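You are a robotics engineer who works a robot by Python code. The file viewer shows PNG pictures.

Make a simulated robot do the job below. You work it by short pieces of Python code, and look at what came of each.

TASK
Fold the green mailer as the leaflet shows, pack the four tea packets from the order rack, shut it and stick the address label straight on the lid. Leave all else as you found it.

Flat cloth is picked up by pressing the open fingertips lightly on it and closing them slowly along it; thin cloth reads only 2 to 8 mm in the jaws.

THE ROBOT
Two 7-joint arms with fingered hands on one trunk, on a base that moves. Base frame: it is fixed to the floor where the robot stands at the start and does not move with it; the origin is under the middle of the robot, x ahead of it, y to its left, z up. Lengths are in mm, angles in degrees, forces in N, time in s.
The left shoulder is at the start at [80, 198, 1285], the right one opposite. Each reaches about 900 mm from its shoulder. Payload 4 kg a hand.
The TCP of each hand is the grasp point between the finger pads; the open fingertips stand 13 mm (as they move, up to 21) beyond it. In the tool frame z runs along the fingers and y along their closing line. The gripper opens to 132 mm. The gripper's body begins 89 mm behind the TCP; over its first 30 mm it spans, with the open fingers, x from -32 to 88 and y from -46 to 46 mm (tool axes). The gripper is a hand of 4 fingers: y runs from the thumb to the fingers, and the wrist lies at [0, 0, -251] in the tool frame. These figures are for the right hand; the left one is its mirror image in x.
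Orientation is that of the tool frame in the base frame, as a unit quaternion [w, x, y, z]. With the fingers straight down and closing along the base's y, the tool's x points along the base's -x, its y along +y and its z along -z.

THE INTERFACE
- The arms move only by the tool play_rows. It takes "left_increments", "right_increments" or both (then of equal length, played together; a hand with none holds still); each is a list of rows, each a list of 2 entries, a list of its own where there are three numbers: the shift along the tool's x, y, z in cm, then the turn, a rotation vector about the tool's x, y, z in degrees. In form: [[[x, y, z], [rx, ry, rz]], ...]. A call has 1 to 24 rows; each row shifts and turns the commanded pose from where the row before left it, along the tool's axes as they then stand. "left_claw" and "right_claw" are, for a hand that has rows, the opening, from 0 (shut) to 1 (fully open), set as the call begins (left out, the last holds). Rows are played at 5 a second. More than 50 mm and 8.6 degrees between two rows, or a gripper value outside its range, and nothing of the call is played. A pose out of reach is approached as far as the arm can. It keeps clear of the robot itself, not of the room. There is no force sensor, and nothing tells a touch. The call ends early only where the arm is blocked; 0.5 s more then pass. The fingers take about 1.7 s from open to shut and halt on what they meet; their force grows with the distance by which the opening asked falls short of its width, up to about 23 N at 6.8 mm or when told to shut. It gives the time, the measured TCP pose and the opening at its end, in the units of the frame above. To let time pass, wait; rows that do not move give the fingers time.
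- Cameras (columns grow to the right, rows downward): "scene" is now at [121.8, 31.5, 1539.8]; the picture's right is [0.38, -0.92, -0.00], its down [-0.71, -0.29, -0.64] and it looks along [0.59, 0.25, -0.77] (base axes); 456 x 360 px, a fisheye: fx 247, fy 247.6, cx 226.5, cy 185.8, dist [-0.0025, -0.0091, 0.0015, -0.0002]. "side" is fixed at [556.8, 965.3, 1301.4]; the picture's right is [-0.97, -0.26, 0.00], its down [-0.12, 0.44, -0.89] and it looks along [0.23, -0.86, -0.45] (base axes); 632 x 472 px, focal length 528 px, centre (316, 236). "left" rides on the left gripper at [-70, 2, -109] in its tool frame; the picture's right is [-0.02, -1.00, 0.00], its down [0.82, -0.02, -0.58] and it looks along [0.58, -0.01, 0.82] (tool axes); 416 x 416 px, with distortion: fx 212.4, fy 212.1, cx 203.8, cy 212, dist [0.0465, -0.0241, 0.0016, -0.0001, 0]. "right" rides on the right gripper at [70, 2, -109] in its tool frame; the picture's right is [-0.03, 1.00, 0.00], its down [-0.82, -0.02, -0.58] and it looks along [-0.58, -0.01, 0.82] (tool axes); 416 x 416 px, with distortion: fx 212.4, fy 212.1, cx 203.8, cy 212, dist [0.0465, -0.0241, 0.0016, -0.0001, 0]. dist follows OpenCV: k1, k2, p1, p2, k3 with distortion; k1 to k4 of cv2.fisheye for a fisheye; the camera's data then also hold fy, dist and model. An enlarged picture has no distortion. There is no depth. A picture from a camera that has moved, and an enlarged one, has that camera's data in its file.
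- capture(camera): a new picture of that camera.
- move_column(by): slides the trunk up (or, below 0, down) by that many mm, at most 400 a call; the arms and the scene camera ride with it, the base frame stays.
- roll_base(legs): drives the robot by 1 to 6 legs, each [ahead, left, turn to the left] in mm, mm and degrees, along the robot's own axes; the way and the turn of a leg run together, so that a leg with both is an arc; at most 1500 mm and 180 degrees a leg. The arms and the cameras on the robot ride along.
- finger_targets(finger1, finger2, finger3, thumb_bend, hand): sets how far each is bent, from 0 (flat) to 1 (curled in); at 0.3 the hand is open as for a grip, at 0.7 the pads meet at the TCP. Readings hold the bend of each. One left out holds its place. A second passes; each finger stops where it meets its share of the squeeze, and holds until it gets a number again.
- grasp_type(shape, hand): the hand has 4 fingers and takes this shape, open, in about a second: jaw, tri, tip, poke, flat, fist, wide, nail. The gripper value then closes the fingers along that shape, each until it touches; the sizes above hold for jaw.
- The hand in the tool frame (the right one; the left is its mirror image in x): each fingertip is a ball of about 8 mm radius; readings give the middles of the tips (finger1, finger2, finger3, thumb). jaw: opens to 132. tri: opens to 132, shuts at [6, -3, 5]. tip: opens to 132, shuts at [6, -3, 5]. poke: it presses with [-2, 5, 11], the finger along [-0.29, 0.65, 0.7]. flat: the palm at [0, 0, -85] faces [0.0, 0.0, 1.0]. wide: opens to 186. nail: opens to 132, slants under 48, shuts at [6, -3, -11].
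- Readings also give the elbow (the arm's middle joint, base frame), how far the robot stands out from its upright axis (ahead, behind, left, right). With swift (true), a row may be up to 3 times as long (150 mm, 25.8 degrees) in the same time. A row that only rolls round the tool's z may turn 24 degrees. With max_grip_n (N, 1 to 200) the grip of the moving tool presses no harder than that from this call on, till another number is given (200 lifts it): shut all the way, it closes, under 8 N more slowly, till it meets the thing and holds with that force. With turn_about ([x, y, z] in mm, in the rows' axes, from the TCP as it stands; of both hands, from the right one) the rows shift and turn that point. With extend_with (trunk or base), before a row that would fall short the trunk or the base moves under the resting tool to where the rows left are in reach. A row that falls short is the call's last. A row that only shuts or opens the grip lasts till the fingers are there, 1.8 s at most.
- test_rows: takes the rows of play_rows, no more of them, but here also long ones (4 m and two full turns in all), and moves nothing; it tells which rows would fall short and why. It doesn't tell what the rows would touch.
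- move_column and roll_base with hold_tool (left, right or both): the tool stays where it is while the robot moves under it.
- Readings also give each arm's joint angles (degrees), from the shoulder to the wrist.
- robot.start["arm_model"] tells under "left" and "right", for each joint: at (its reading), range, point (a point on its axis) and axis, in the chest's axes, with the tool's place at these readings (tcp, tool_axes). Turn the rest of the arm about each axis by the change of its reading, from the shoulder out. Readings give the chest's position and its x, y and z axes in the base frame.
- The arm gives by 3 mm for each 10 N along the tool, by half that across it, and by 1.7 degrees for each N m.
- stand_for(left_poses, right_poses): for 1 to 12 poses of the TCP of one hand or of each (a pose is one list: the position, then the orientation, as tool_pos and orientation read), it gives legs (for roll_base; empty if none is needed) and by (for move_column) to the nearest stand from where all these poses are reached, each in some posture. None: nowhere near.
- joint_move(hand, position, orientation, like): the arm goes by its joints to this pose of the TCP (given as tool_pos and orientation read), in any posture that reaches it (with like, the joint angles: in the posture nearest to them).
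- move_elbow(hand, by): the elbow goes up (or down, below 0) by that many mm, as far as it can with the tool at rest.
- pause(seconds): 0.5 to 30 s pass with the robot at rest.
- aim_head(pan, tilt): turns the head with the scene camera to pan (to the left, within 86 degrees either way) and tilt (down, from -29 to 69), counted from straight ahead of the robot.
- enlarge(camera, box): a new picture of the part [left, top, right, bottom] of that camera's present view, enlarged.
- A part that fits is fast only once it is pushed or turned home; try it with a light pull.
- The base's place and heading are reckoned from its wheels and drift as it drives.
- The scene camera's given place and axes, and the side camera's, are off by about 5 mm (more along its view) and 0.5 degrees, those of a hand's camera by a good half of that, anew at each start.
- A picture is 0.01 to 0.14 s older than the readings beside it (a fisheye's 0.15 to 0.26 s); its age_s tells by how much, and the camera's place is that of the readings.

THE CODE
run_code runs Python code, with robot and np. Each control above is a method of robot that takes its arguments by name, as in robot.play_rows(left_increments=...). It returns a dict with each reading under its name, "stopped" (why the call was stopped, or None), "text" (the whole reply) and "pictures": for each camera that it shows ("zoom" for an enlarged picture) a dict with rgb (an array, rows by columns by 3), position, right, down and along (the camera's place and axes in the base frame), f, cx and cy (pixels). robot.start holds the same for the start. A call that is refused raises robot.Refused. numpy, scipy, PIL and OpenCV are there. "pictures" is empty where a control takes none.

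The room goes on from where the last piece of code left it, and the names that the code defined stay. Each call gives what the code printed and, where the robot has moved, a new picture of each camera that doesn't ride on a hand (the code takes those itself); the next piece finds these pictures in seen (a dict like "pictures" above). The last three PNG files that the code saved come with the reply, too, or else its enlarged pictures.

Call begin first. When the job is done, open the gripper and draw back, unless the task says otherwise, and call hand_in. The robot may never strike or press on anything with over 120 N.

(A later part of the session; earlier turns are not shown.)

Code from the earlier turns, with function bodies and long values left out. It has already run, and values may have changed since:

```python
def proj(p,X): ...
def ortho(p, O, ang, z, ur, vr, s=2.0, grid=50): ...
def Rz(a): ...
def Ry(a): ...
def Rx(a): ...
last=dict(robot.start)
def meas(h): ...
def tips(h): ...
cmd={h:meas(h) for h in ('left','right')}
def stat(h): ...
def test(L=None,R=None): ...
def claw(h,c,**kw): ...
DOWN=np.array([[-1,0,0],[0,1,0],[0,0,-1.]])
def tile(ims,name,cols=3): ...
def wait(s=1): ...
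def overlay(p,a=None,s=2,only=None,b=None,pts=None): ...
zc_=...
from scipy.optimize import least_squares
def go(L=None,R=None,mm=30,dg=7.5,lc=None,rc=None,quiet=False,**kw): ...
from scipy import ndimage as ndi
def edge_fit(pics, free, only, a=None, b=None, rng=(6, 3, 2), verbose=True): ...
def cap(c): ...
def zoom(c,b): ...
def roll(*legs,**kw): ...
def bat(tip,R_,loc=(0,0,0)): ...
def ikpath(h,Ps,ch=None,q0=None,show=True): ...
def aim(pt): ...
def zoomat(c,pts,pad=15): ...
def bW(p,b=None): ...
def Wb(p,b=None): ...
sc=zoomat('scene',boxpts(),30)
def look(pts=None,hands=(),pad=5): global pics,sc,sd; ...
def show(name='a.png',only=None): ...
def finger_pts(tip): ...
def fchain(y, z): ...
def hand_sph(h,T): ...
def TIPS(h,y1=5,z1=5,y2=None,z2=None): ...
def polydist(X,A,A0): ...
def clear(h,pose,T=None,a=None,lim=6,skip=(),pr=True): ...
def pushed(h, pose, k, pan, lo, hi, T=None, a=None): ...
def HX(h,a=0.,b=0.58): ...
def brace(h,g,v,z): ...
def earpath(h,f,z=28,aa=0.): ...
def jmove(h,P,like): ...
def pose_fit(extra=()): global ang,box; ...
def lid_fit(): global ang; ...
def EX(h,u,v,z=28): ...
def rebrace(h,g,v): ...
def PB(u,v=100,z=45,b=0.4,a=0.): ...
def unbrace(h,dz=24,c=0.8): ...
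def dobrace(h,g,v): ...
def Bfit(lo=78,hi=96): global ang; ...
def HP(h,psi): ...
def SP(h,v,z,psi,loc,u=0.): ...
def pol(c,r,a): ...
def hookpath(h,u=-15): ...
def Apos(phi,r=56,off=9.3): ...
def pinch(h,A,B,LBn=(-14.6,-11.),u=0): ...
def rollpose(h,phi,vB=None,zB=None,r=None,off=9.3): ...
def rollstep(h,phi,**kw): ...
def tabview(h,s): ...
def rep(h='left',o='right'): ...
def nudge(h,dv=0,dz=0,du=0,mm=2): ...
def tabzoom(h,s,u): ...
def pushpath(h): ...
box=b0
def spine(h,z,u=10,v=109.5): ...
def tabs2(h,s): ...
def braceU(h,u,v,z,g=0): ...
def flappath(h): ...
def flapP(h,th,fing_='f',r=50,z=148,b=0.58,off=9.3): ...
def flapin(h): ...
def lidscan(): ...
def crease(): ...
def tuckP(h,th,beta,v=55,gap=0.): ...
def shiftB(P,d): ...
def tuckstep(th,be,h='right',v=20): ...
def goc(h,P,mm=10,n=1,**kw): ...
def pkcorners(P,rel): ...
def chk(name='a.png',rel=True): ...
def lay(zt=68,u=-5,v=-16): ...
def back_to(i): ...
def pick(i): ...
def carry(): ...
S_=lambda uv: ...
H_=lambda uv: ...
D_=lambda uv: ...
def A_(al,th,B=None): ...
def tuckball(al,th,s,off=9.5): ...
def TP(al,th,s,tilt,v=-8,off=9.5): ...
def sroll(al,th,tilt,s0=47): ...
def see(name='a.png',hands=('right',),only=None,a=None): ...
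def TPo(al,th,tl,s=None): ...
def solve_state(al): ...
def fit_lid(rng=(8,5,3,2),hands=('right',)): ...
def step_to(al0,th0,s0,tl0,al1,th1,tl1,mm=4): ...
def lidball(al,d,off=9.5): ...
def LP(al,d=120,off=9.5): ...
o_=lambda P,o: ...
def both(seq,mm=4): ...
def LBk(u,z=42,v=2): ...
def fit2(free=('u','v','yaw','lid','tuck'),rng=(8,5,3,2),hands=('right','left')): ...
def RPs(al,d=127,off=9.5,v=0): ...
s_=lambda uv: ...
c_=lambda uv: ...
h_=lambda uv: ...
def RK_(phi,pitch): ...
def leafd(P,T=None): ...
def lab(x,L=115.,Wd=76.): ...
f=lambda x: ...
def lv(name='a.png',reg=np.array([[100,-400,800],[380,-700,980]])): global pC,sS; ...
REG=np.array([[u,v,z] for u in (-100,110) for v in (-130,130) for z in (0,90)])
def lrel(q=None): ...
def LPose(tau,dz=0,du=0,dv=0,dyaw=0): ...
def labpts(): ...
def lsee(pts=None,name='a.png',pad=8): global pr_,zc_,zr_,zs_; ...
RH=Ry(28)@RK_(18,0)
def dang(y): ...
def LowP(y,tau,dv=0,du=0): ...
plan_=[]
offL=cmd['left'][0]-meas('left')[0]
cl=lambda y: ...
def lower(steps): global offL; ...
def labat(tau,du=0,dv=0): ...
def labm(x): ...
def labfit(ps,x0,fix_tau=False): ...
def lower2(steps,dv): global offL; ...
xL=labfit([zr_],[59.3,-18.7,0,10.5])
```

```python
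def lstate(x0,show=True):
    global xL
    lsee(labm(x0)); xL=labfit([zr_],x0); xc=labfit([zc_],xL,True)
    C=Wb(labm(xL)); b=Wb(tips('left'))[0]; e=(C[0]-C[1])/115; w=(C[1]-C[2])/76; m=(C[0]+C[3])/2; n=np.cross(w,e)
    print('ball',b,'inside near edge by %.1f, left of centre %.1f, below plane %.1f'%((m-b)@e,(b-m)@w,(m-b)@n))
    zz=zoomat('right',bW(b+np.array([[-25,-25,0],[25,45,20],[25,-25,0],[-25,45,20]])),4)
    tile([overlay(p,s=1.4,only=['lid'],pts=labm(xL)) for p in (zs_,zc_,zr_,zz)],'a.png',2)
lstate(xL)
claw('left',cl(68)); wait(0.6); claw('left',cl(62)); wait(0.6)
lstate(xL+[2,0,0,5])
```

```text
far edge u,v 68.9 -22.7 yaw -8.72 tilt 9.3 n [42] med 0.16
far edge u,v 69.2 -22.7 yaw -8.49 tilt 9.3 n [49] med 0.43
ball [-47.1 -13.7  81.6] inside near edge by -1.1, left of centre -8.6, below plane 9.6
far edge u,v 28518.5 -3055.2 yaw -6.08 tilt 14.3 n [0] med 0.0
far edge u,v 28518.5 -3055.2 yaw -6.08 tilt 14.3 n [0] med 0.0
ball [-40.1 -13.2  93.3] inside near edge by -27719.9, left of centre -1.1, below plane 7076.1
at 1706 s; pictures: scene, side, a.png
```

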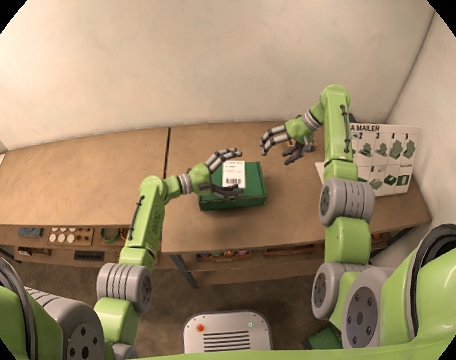

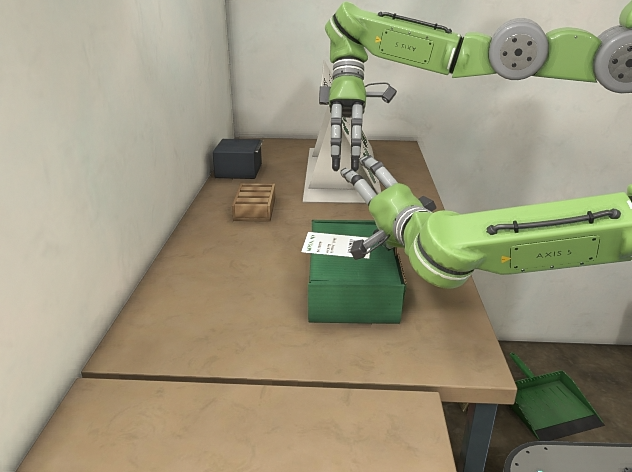

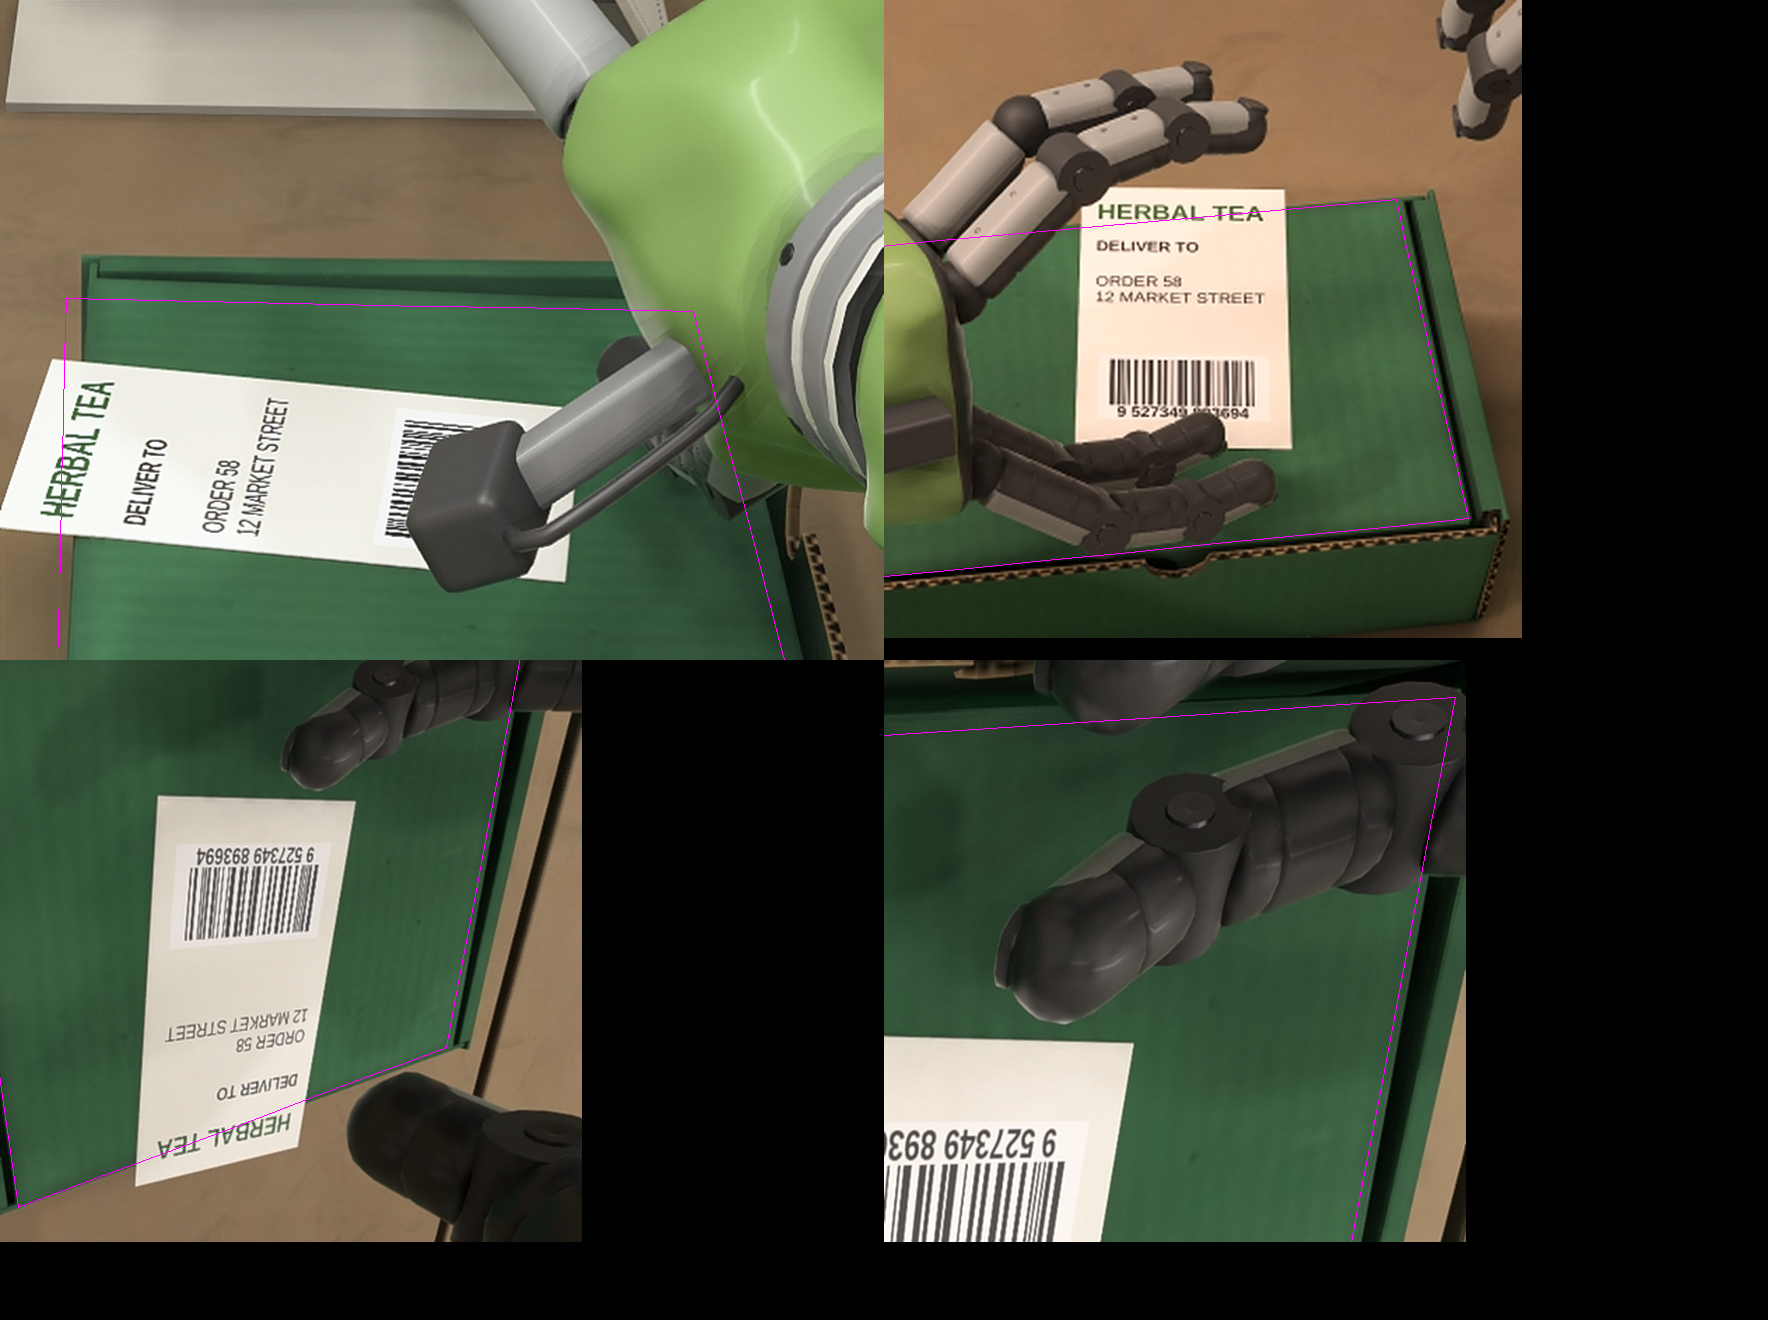

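```python
go(L=[shiftB(cmd['left'],[-10,10,30])],mm=8,quiet=True)
go(L=[shiftB(cmd['left'],[30,130,30])],mm=20,quiet=True,lc=0.3); wait(0.5)
def flat(x0,name='a.png',side=True):
    global xL,zs_,zc_,zr_
    reg=bW(np.array([[u,v,72] for u in (-80,100) for v in (-115,115)]))
    zc_=zoomat('scene',reg,2); zs_=zoomat('side',reg,2); zr_=zoomat('right',labm(x0),25)
    xL=labfit([zc_],x0,True); labfit([zr_],xL,True)
    im=ortho(zc_,(box['u'],box['v']),box['yaw'],802.5+71.5,(-90,110),(-125,125),s=3.4,grid=20)
    tile([im,overlay(zs_,s=1.4,only=[]),overlay(zr_,s=1.4,only=['lid'],pts=labm(xL))],name,2)
flat(np.array([84,-22,-7,-1.]))
```

```text
far edge u,v 83.4 -23.2 yaw -7.47 tilt -1.0 n [62] med 0.24
far edge u,v 83.6 -23.7 yaw -7.17 tilt -1.0 n [64] med 0.41
at 1710 s; pictures: scene, side, a.png
```

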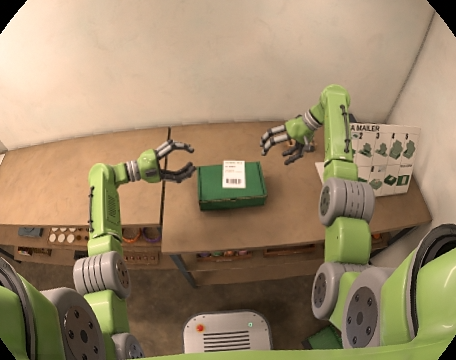

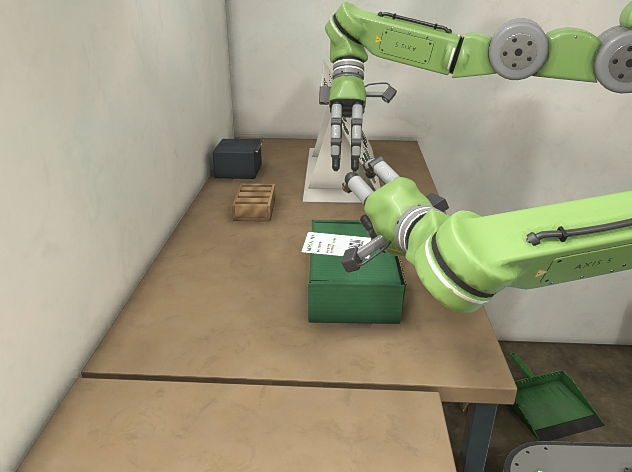

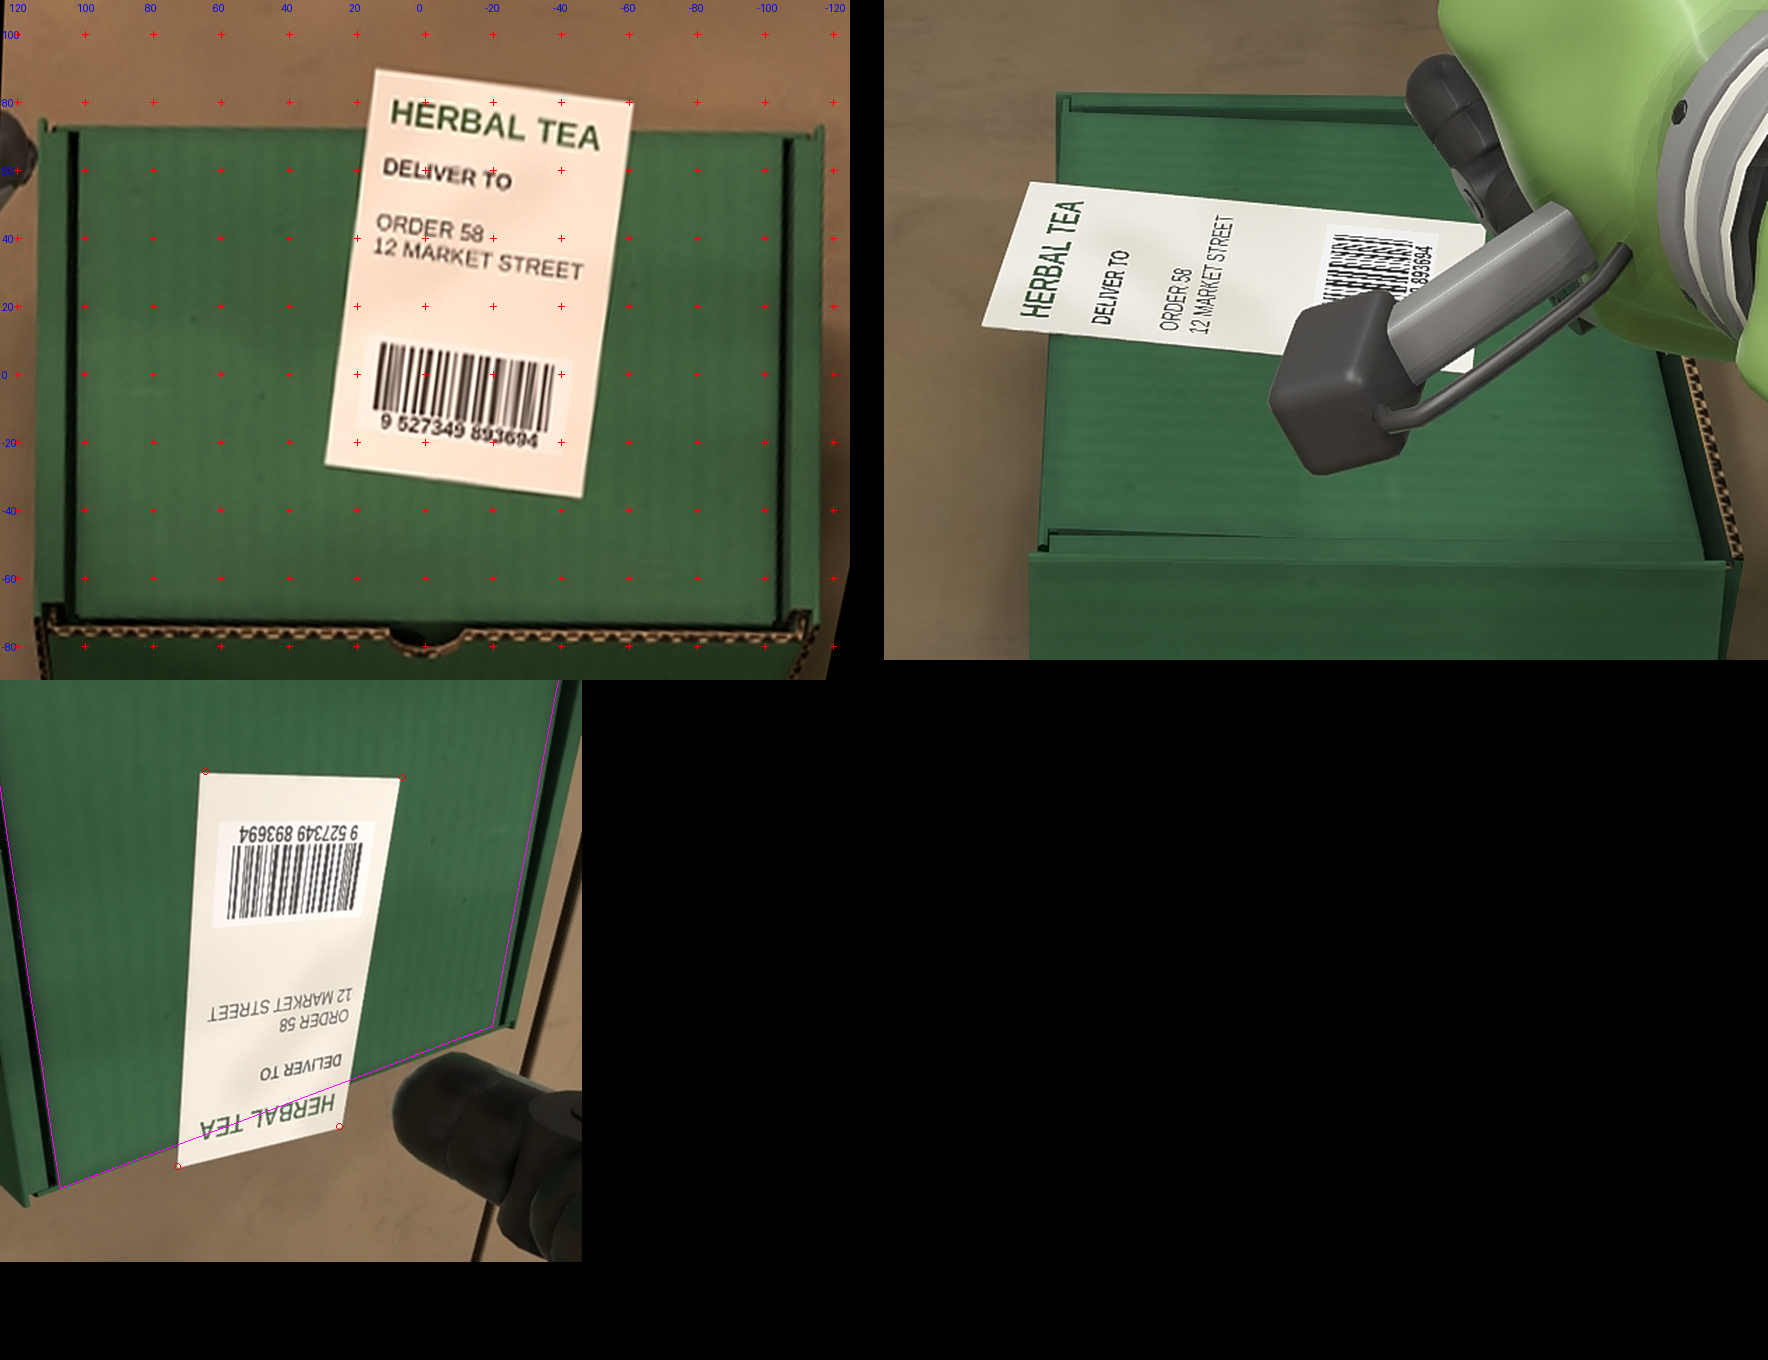

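```python
go(L=[(np.array([60,150,1010.]),Ry(10)@RK_(18,20))],mm=20,quiet=True)
go(R=[(np.array([35,-170,985.]),Rx(15)@Ry(-10)@DOWN)],mm=20,rc=0.26,quiet=True)
roll([52,0,0],hold_tool='both'); print(last['left_joint angles'],last['right_joint angles'])
aim([10,-40,870]); wait(0.5); look(REG)
a_,b_=edge_fit([sc],['u','v','yaw'],['F','SL','SR','B'],rng=(8,5,3,2)); box.update(b_)
RQ=Ry(-8)@DOWN
def QP(u,v,z,yaw=0): return bat([u,v,z],Rz(yaw)@RQ,[18,0,5.3])
W=[QP(100,-20,125),QP(103,-20,75)]
ikpath('right',W); r=test(R=W); clear('right',QP(82,-20,75),TIPS('right',25),lim=10)
```

```text
robot (array([-542. ,   -8.2]), np.float64(0.91530032397125))
[21.3, 4.1, 73.5, 14.1, 108.8, -121.2, 139.8] [4.9, -10.3, 83.0, 43.4, 65.0, -133.2, -37.7]
{'u': 12.6, 'v': -54.6, 'yaw': 2.6} n [181] med 0.69
[ -12.   33.   43.   25.   36. -114.  -42.] e 0.1 J3 [-369. -183. 1168.] J4 [-203. -143. 1162.] J6 [  95.  -71. 1184.]
[ -12.   34.   35.   25.   32. -105.  -46.] e 0.1 J3 [-365. -182. 1171.] J4 [-200. -142. 1146.] J6 [  98.  -71. 1134.]
every row is in reach
right fingertips at the last pose, as now bent (base frame): [[792.0, 224.0, 877.0], [826.0, 233.0, 883.0], [839.0, 185.0, 883.0], [805.0, 176.0, 877.0]]
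  B 1.5 f1distTIP [73.  5. 69.] [-0.8 -0.  -0.6]; lid 1.5 f1distTIP [73.  5. 69.] [-0.8 -0.  -0.6]
at 1718 s; pictures: scene, side, 2446_zoom.png, 2448_zoom.png
```

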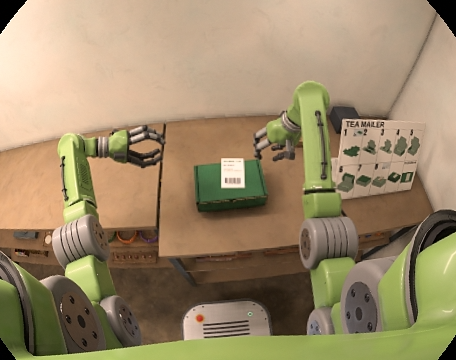

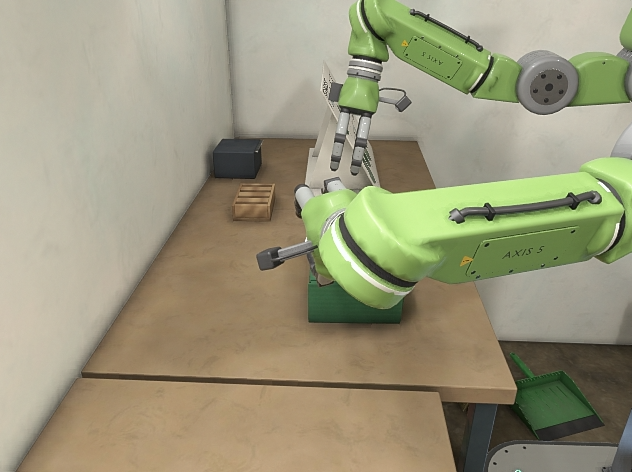

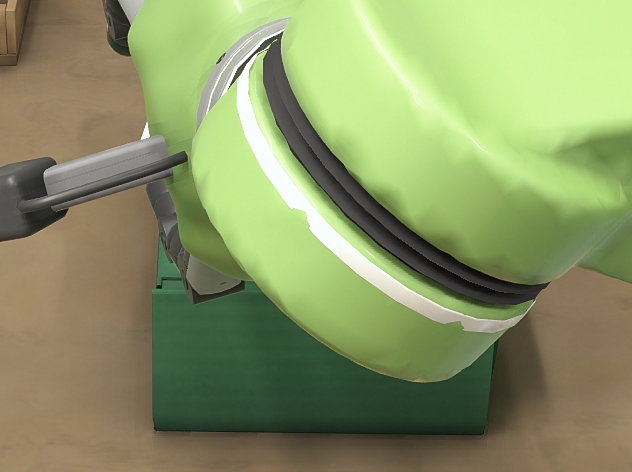

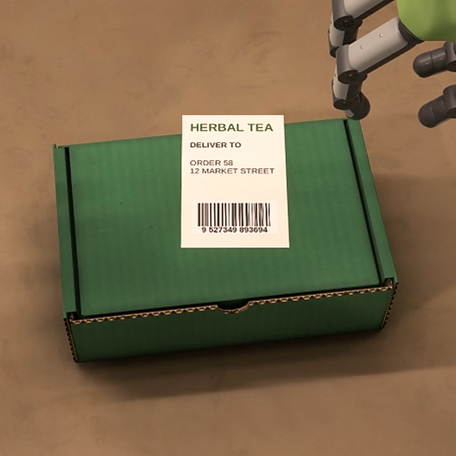

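```python
RHL=RK_(8,64)
def HL(z,u=-25,v=76): return bat([u,v,z],RHL,[0,0,5])
WL=[HL(150,-15,110),HL(105)]
ikpath('left',WL); r=test(L=WL); clear('left',HL(80),TIPS('left',6),lim=10)
go(L=WL,mm=18,dg=5,lc=0.0,quiet=True)
go(R=[QP(85,-45,150),W[0]],mm=18,dg=5,quiet=True); goc('right',W[1],mm=8); wait(0.6)
def rview(x0,name='a.png'):
    global xL,pr_,zr_,zc_,zs_
    pr_=cap('right'); zr_=zoom('right',[90,0,320,230]); reg=bW(np.array([[u,v,72] for u in (-80,100) for v in (-115,115)]))
    zc_=zoomat('scene',reg,2); zs_=zoomat('side',bW(np.array([[u,v,z] for u in (30,120) for v in (-60,20) for z in (60,100)])),2)
    xL=labfit([zr_],x0,True)
    print('tips',Wb(tips('right'))[[0,3]].tolist())
    tile([overlay(zr_,s=2,only=['lid'],pts=labm(xL)),overlay(zs_,s=1.4,only=[]),overlay(zc_,s=1.3,only=[]),overlay(pr_,s=1.4,only=['lid'])],name,2)
rview(xL)
```

```text
[  -4.  -13.   89.   28.   66. -120.  150.] e 0.2 J3 [-503.  193. 1146.] J4 [-332.  183. 1141.] J6 [ -28.  165. 1183.]
[  -9.  -15.   84.   32.   61. -111.  147.] e 0.0 J3 [-508.  197. 1148.] J4 [-340.  173. 1120.] J6 [ -37.  131. 1138.]
every row is in reach
left fingertips at the last pose, as now bent (base frame): [[655.0, 287.0, 896.0], [622.0, 273.0, 895.0], [642.0, 227.0, 920.0], [675.0, 241.0, 920.0]]
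  lid 0.2 f1distTIP [-8. 84. 68.] [ 0. -0. -1.]; eFL 6.1 f2mid [-47. 112.  68.] [-0.   0.5 -0.9]; dL 1.7 f1dist [-10. 103.  68.] [ 0.   0.2 -1. ]; SL 2.5 f1mid [-11. 115.  71.] [-0.   0.5 -0.9]; IL -1.0 f1mid [-11. 109.  71.] [-0.   0.4 -0.9]
right at [132.4 -71.  884.4] resid [-1.1 -1.9 -0.9]
far edge u,v 62.0 -19.6 yaw -6.55 tilt -1.0 n [1] med 0.0
tips [[102.32523214502251, 2.8268342088972602, 73.7966014555185], [101.63803584646638, -46.274011551180195, 73.44346282504262]]
at 1728 s; pictures: scene, side, a.png
```

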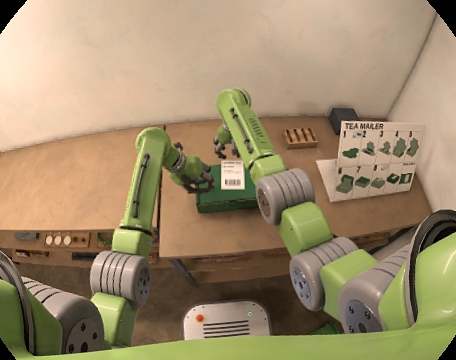

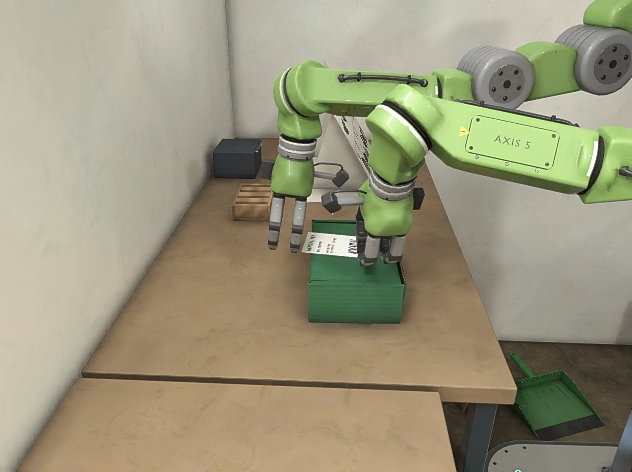

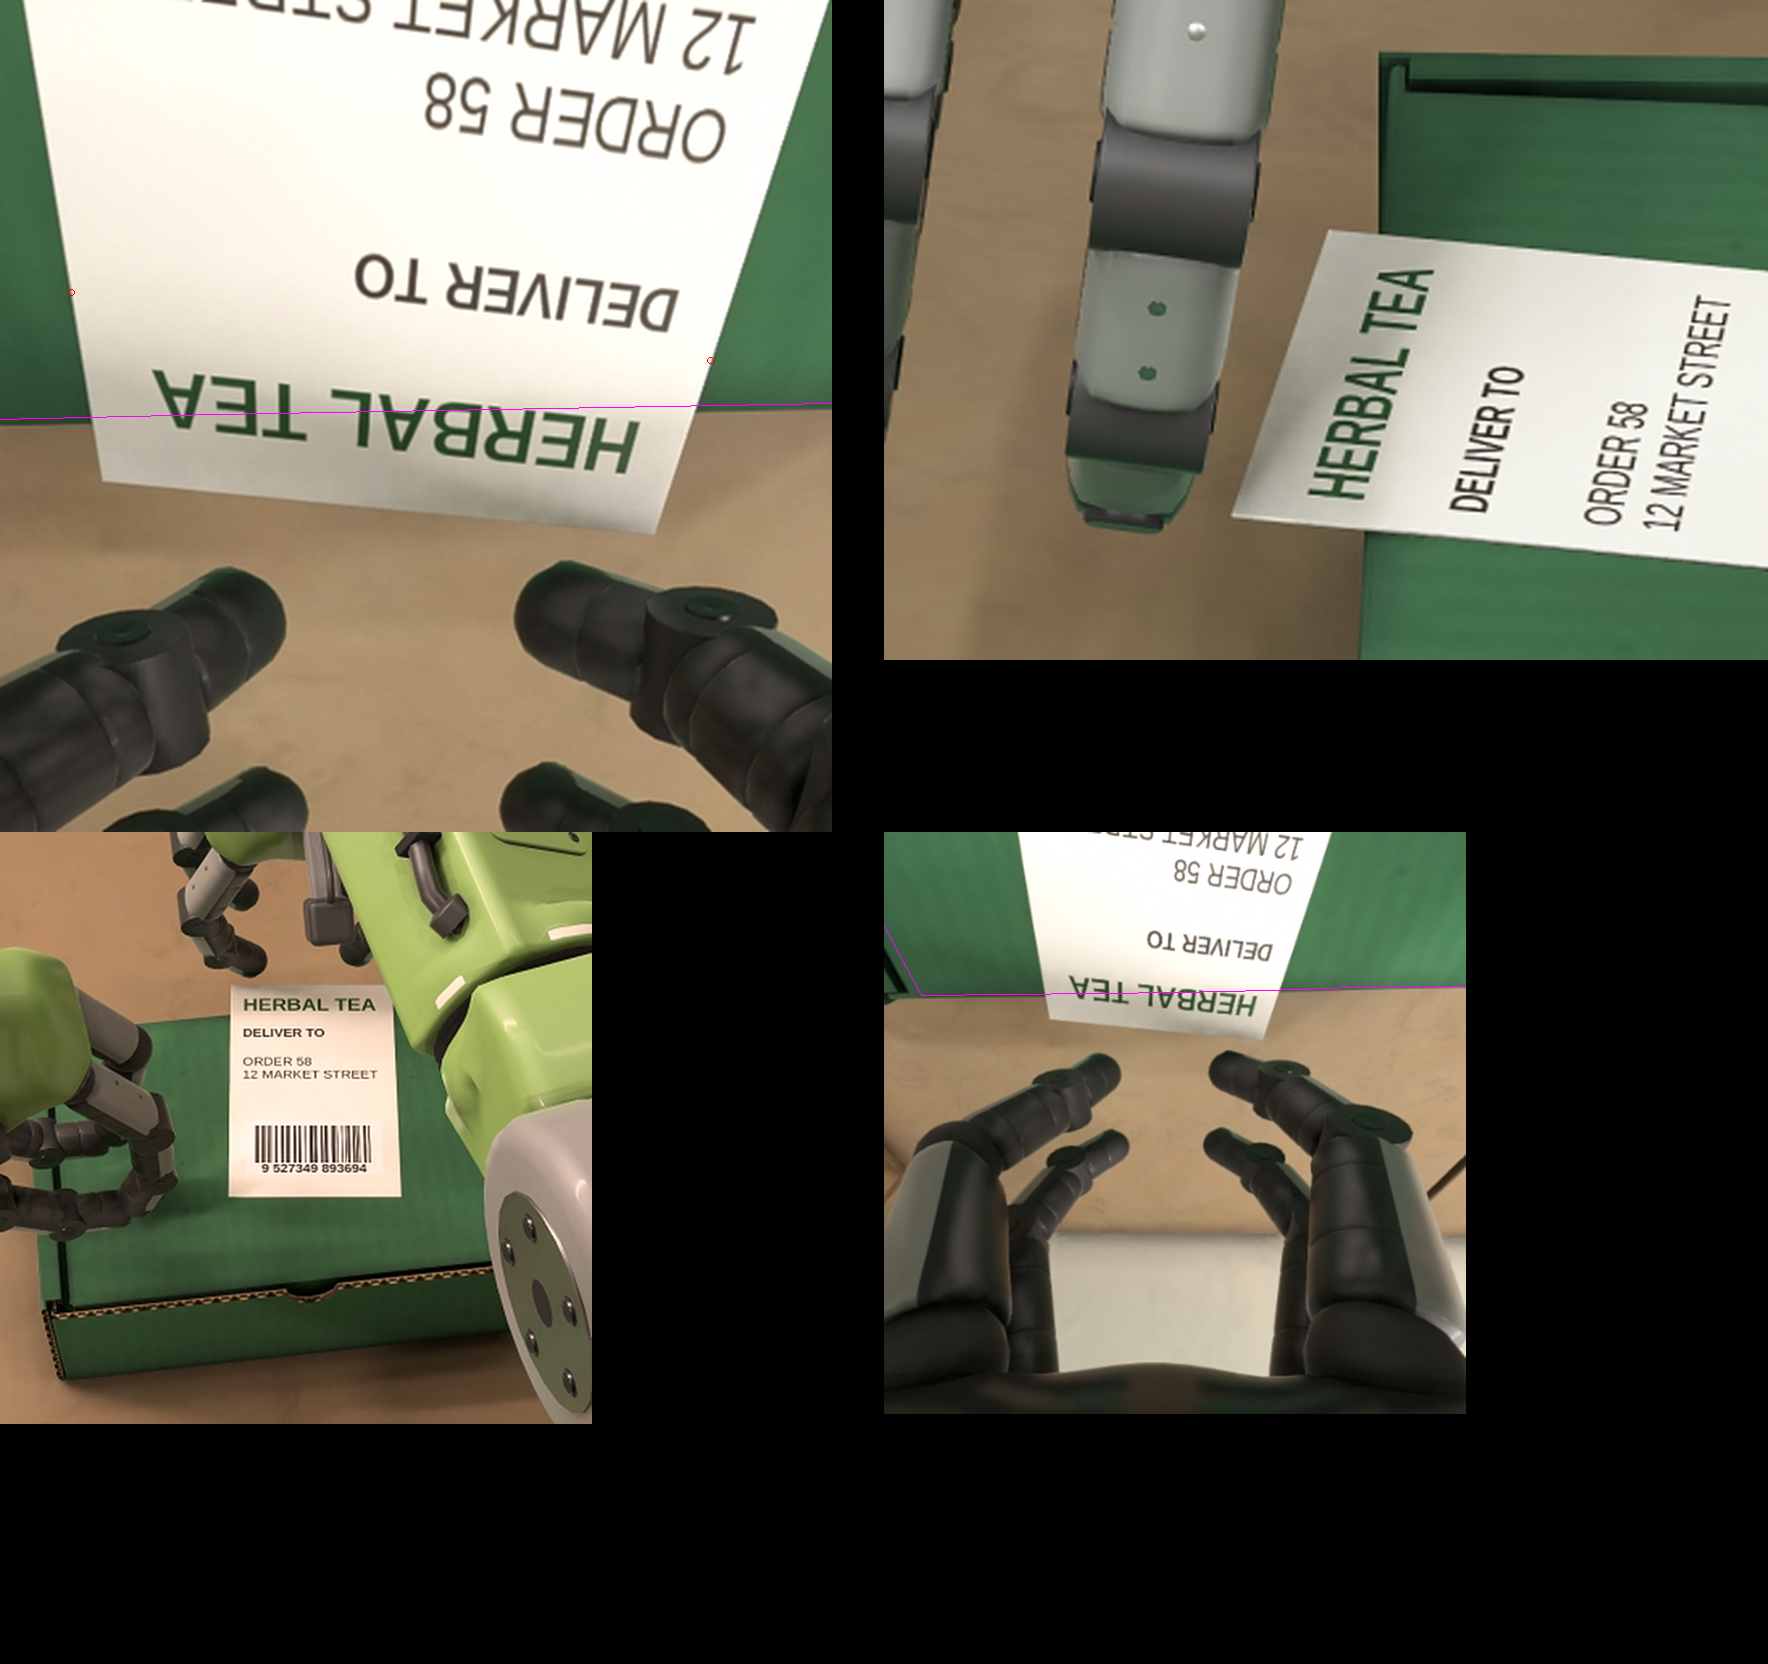

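```python
go(R=[shiftB(cmd['right'],[-11,0,0.5])],mm=1.5,quiet=True); wait(0.6)
def rview(x0,name='a.png'):
    global xL,pr_,zr_,zc_,zs_
    pr_=cap('right'); zr_=zoom('right',[90,0,320,230]); reg=bW(np.array([[u,v,72] for u in (-80,100) for v in (-115,115)]))
    zc_=zoomat('scene',reg,2); zs_=zoomat('side',bW(np.array([[u,v,z] for u in (30,120) for v in (-60,20) for z in (60,100)])),2)
    xL=labfit([zc_],x0,True)
    print('tips',np.round(Wb(tips('right'))[[0,3]],1).tolist())
    tile([overlay(zr_,s=1.5,only=['lid'],pts=labm(xL)),overlay(zs_,s=1,only=[]),overlay(zc_,s=1.35,only=['lid','F'])],name,3)
rview(np.array([81,-23,-4,-1.]))
```

```text
far edge u,v 79.7 -20.5 yaw -5.45 tilt -1.0 n [61] med 0.23
tips [[90.9, 3.1, 73.2], [90.2, -46.0, 72.8]]
at 1730 s; pictures: scene, side, a.png
```

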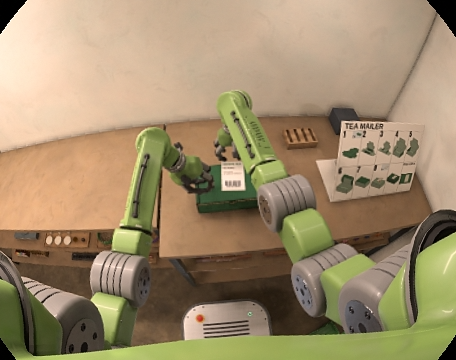

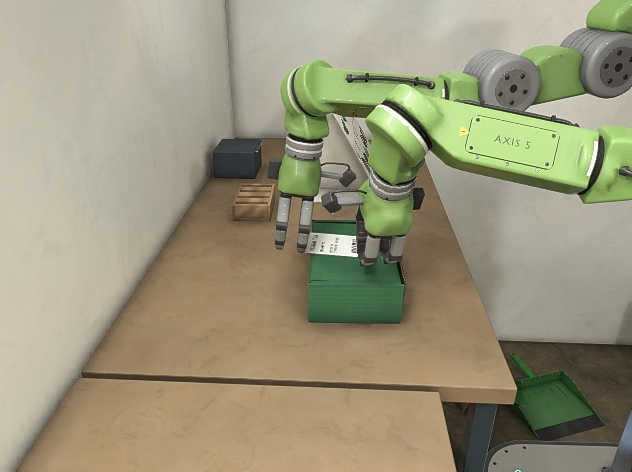

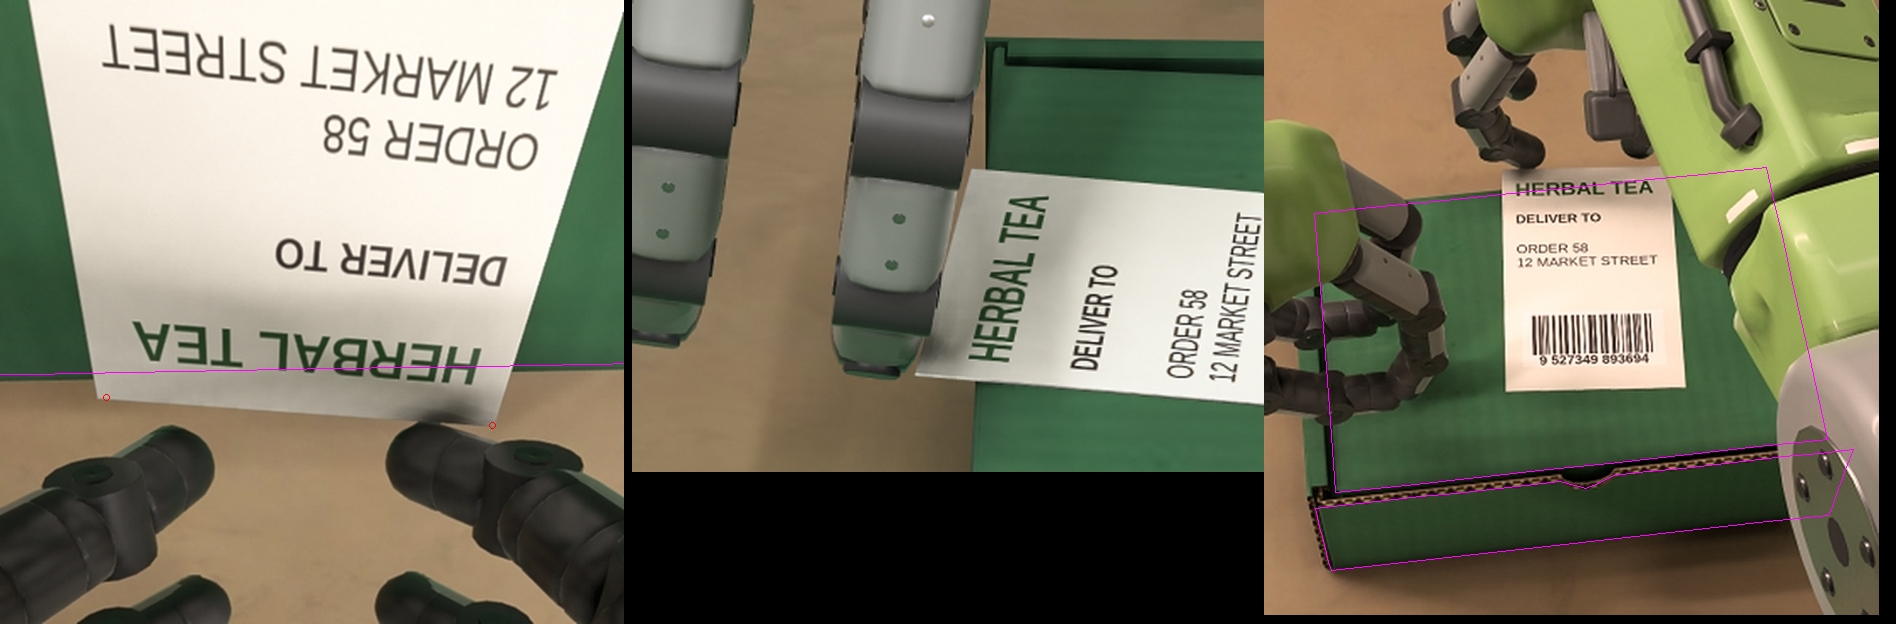

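```python
go(R=[shiftB(cmd['right'],[-7.5,0,1.5])],mm=1.5,quiet=True); wait(0.6)
rview(xL+[-6,2,2.5,0])
```

```text
far edge u,v 74.2 -19.1 yaw -3.97 tilt -1.0 n [62] med 0.21
tips [[84.2, 3.9, 73.9], [83.5, -45.2, 73.5]]
at 1732 s; pictures: scene, side, a.png
```

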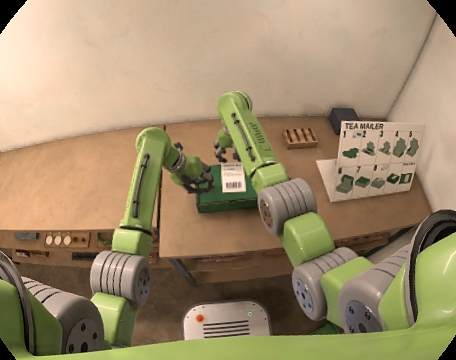

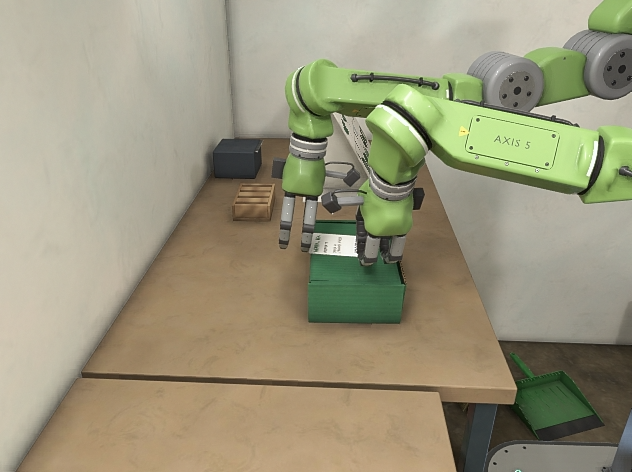

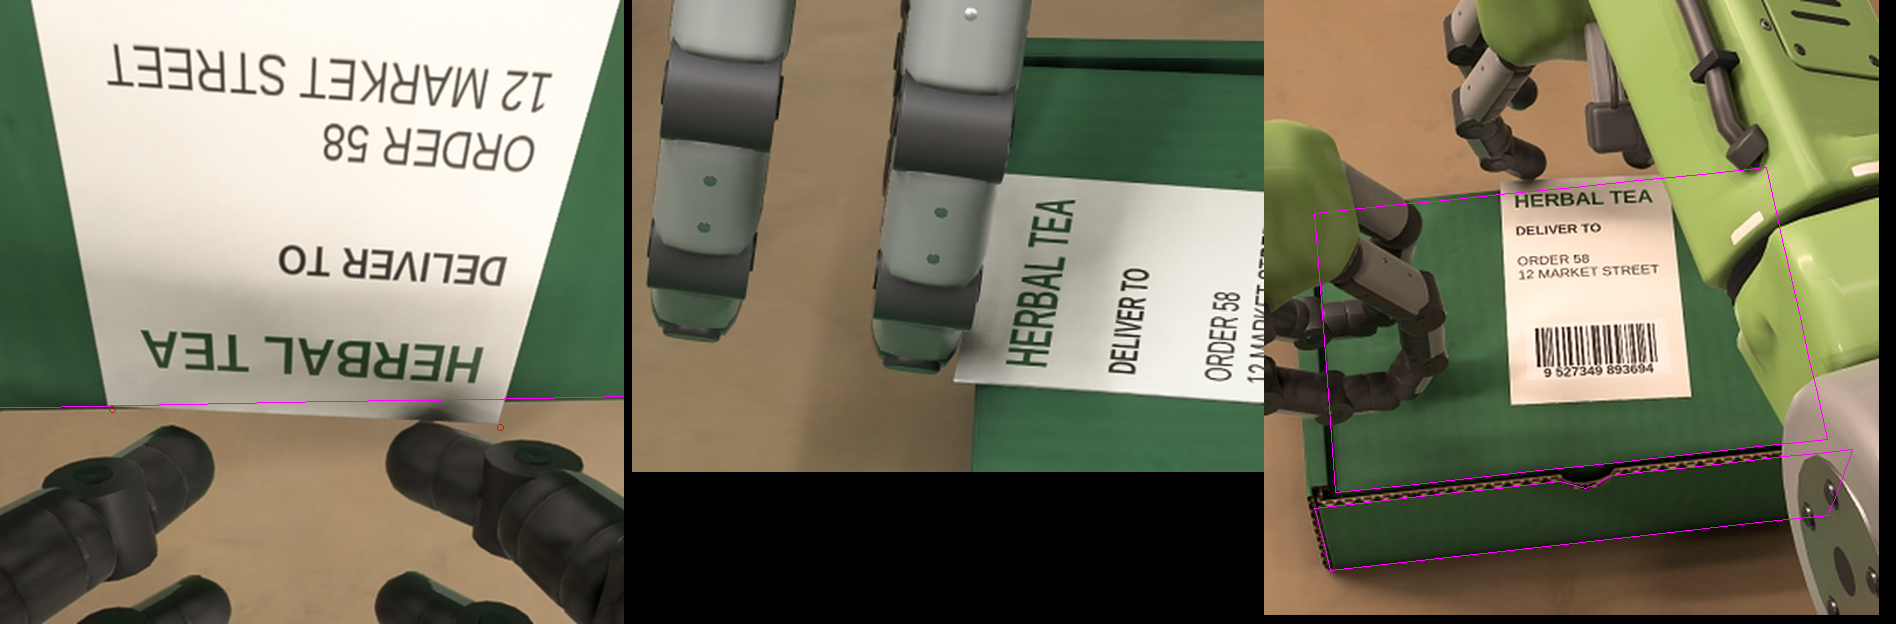

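```python
goc('left',HL(88,-20,66),mm=6); e0=meas('left')[0][2]-cmd['left'][0][2]
for k in range(9):
    go(L=[shiftB(cmd['left'],[0,0,-1.5])],mm=2,quiet=True); e=meas('left')[0][2]-cmd['left'][0][2]-e0
    print(k,round(e,1),np.round(Wb(tips('left'))[:,2],1))
    if e>3.0: break
def ballto(u,z,v=None,mm=1.5):
    b=Wb(tips('right'))[[0,3]].mean(0); d=[u-b[0],0 if v is None else v-b[1],z-b[2]]
    go(R=[shiftB(cmd['right'],d)],mm=mm,quiet=True); print('ball',np.round(Wb(tips('right'))[[0,3]],1).tolist())
ballto(81,77); ballto(77,79.7); ballto(73,80.5); wait(0.5)
rview(xL+[-4,0,1,0])
```

```text
left at [-11.1  11.7 895. ] resid [-0.3 -0.9  0. ]
0 0.1 [83.  84.7 88.  87.7]
1 0.6 [82.  83.7 87.  86.7]
2 0.8 [80.7 82.4 85.7 85.4]
3 -0.2 [78.2 79.9 83.2 82.9]
4 -0.7 [76.2 77.9 81.2 80.9]
5 0.9 [76.3 78.  81.3 81. ]
6 2.1 [78.2 77.6 81.  80.7]
7 3.2 [77.8 77.2 80.6 80.3]
ball [[82.0, 4.1, 80.0], [81.4, -45.0, 79.6]]
ball [[77.3, 4.4, 78.2], [76.5, -44.5, 78.6]]
ball [[71.8, 3.3, 83.4], [71.8, -45.6, 82.1]]
far edge u,v 66.4 -19.8 yaw -4.06 tilt -1.0 n [62] med 0.24
tips [[72.8, 3.9, 80.8], [72.3, -44.8, 81.3]]
at 1742 s; pictures: scene, side, a.png
```

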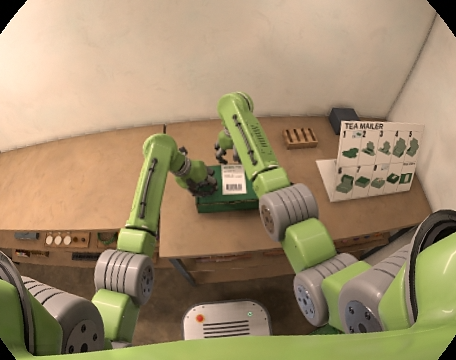

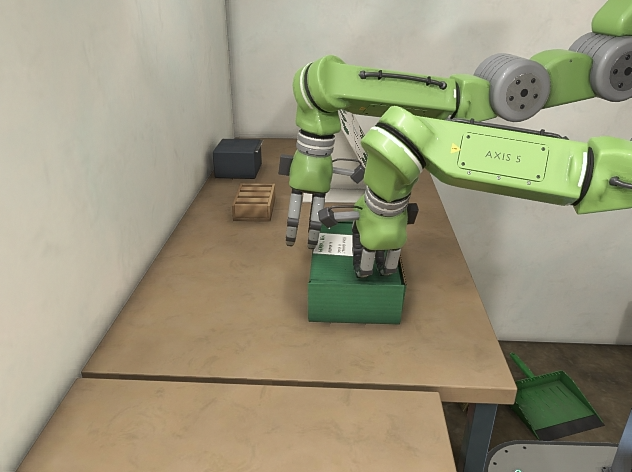

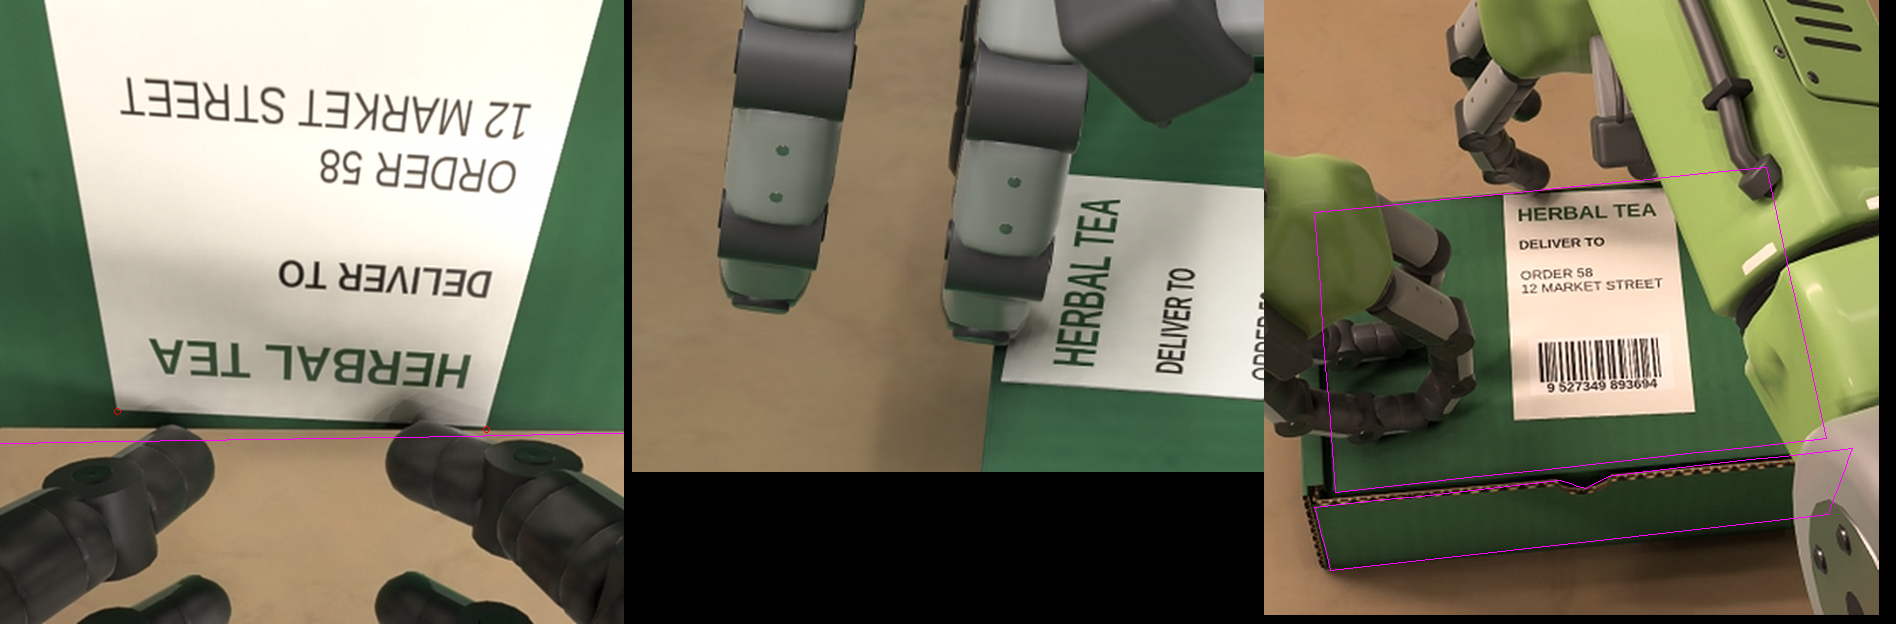

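```python
def refit():
    global xL
    reg=bW(np.array([[u,v,z] for u in (-85,85) for v in (-120,120) for z in (0,72)])); z=zoomat('scene',reg,2); p=cap('right')
    Lw=labm(xL); a_,b_=edge_fit([z,p],['u','v','yaw'],['F','SL','SR','B'],rng=(5,3,2)); dy=b_['yaw']-box['yaw']; box.update(b_)
    F=Wb(Lw[1:3].mean(0)); xL=np.array([F[0],F[1],xL[2]-dy,xL[3]])
refit(); rview(xL)
go(R=[shiftB(cmd['right'],[-4,0,-0.5])],mm=1,quiet=True); wait(0.8); stat('right')
refit(); rview(xL+[-3,0,0.5,0])
```

```text
{'u': 9.9, 'v': -55.4, 'yaw': 0.9} n [93, 28] med 0.5
far edge u,v 69.3 -17.2 yaw -2.38 tilt -1.0 n [62] med 0.24
tips [[75.3, 6.8, 80.8], [76.2, -41.9, 81.3]]
right p [ 99.6 -72.  891.5] err [ 1.1 -0.5  1. ] rot [ 0.1 -0.1  0.1] open 33.7 t 1743.5
{'u': 9.5, 'v': -55.6, 'yaw': 0.9} n [91, 4] med 0.24
far edge u,v 66.4 -16.3 yaw -1.55 tilt -1.0 n [76] med 0.28
tips [[71.8, 6.8, 81.6], [73.3, -42.7, 81.1]]
at 1744 s; pictures: scene, side, a.png
```

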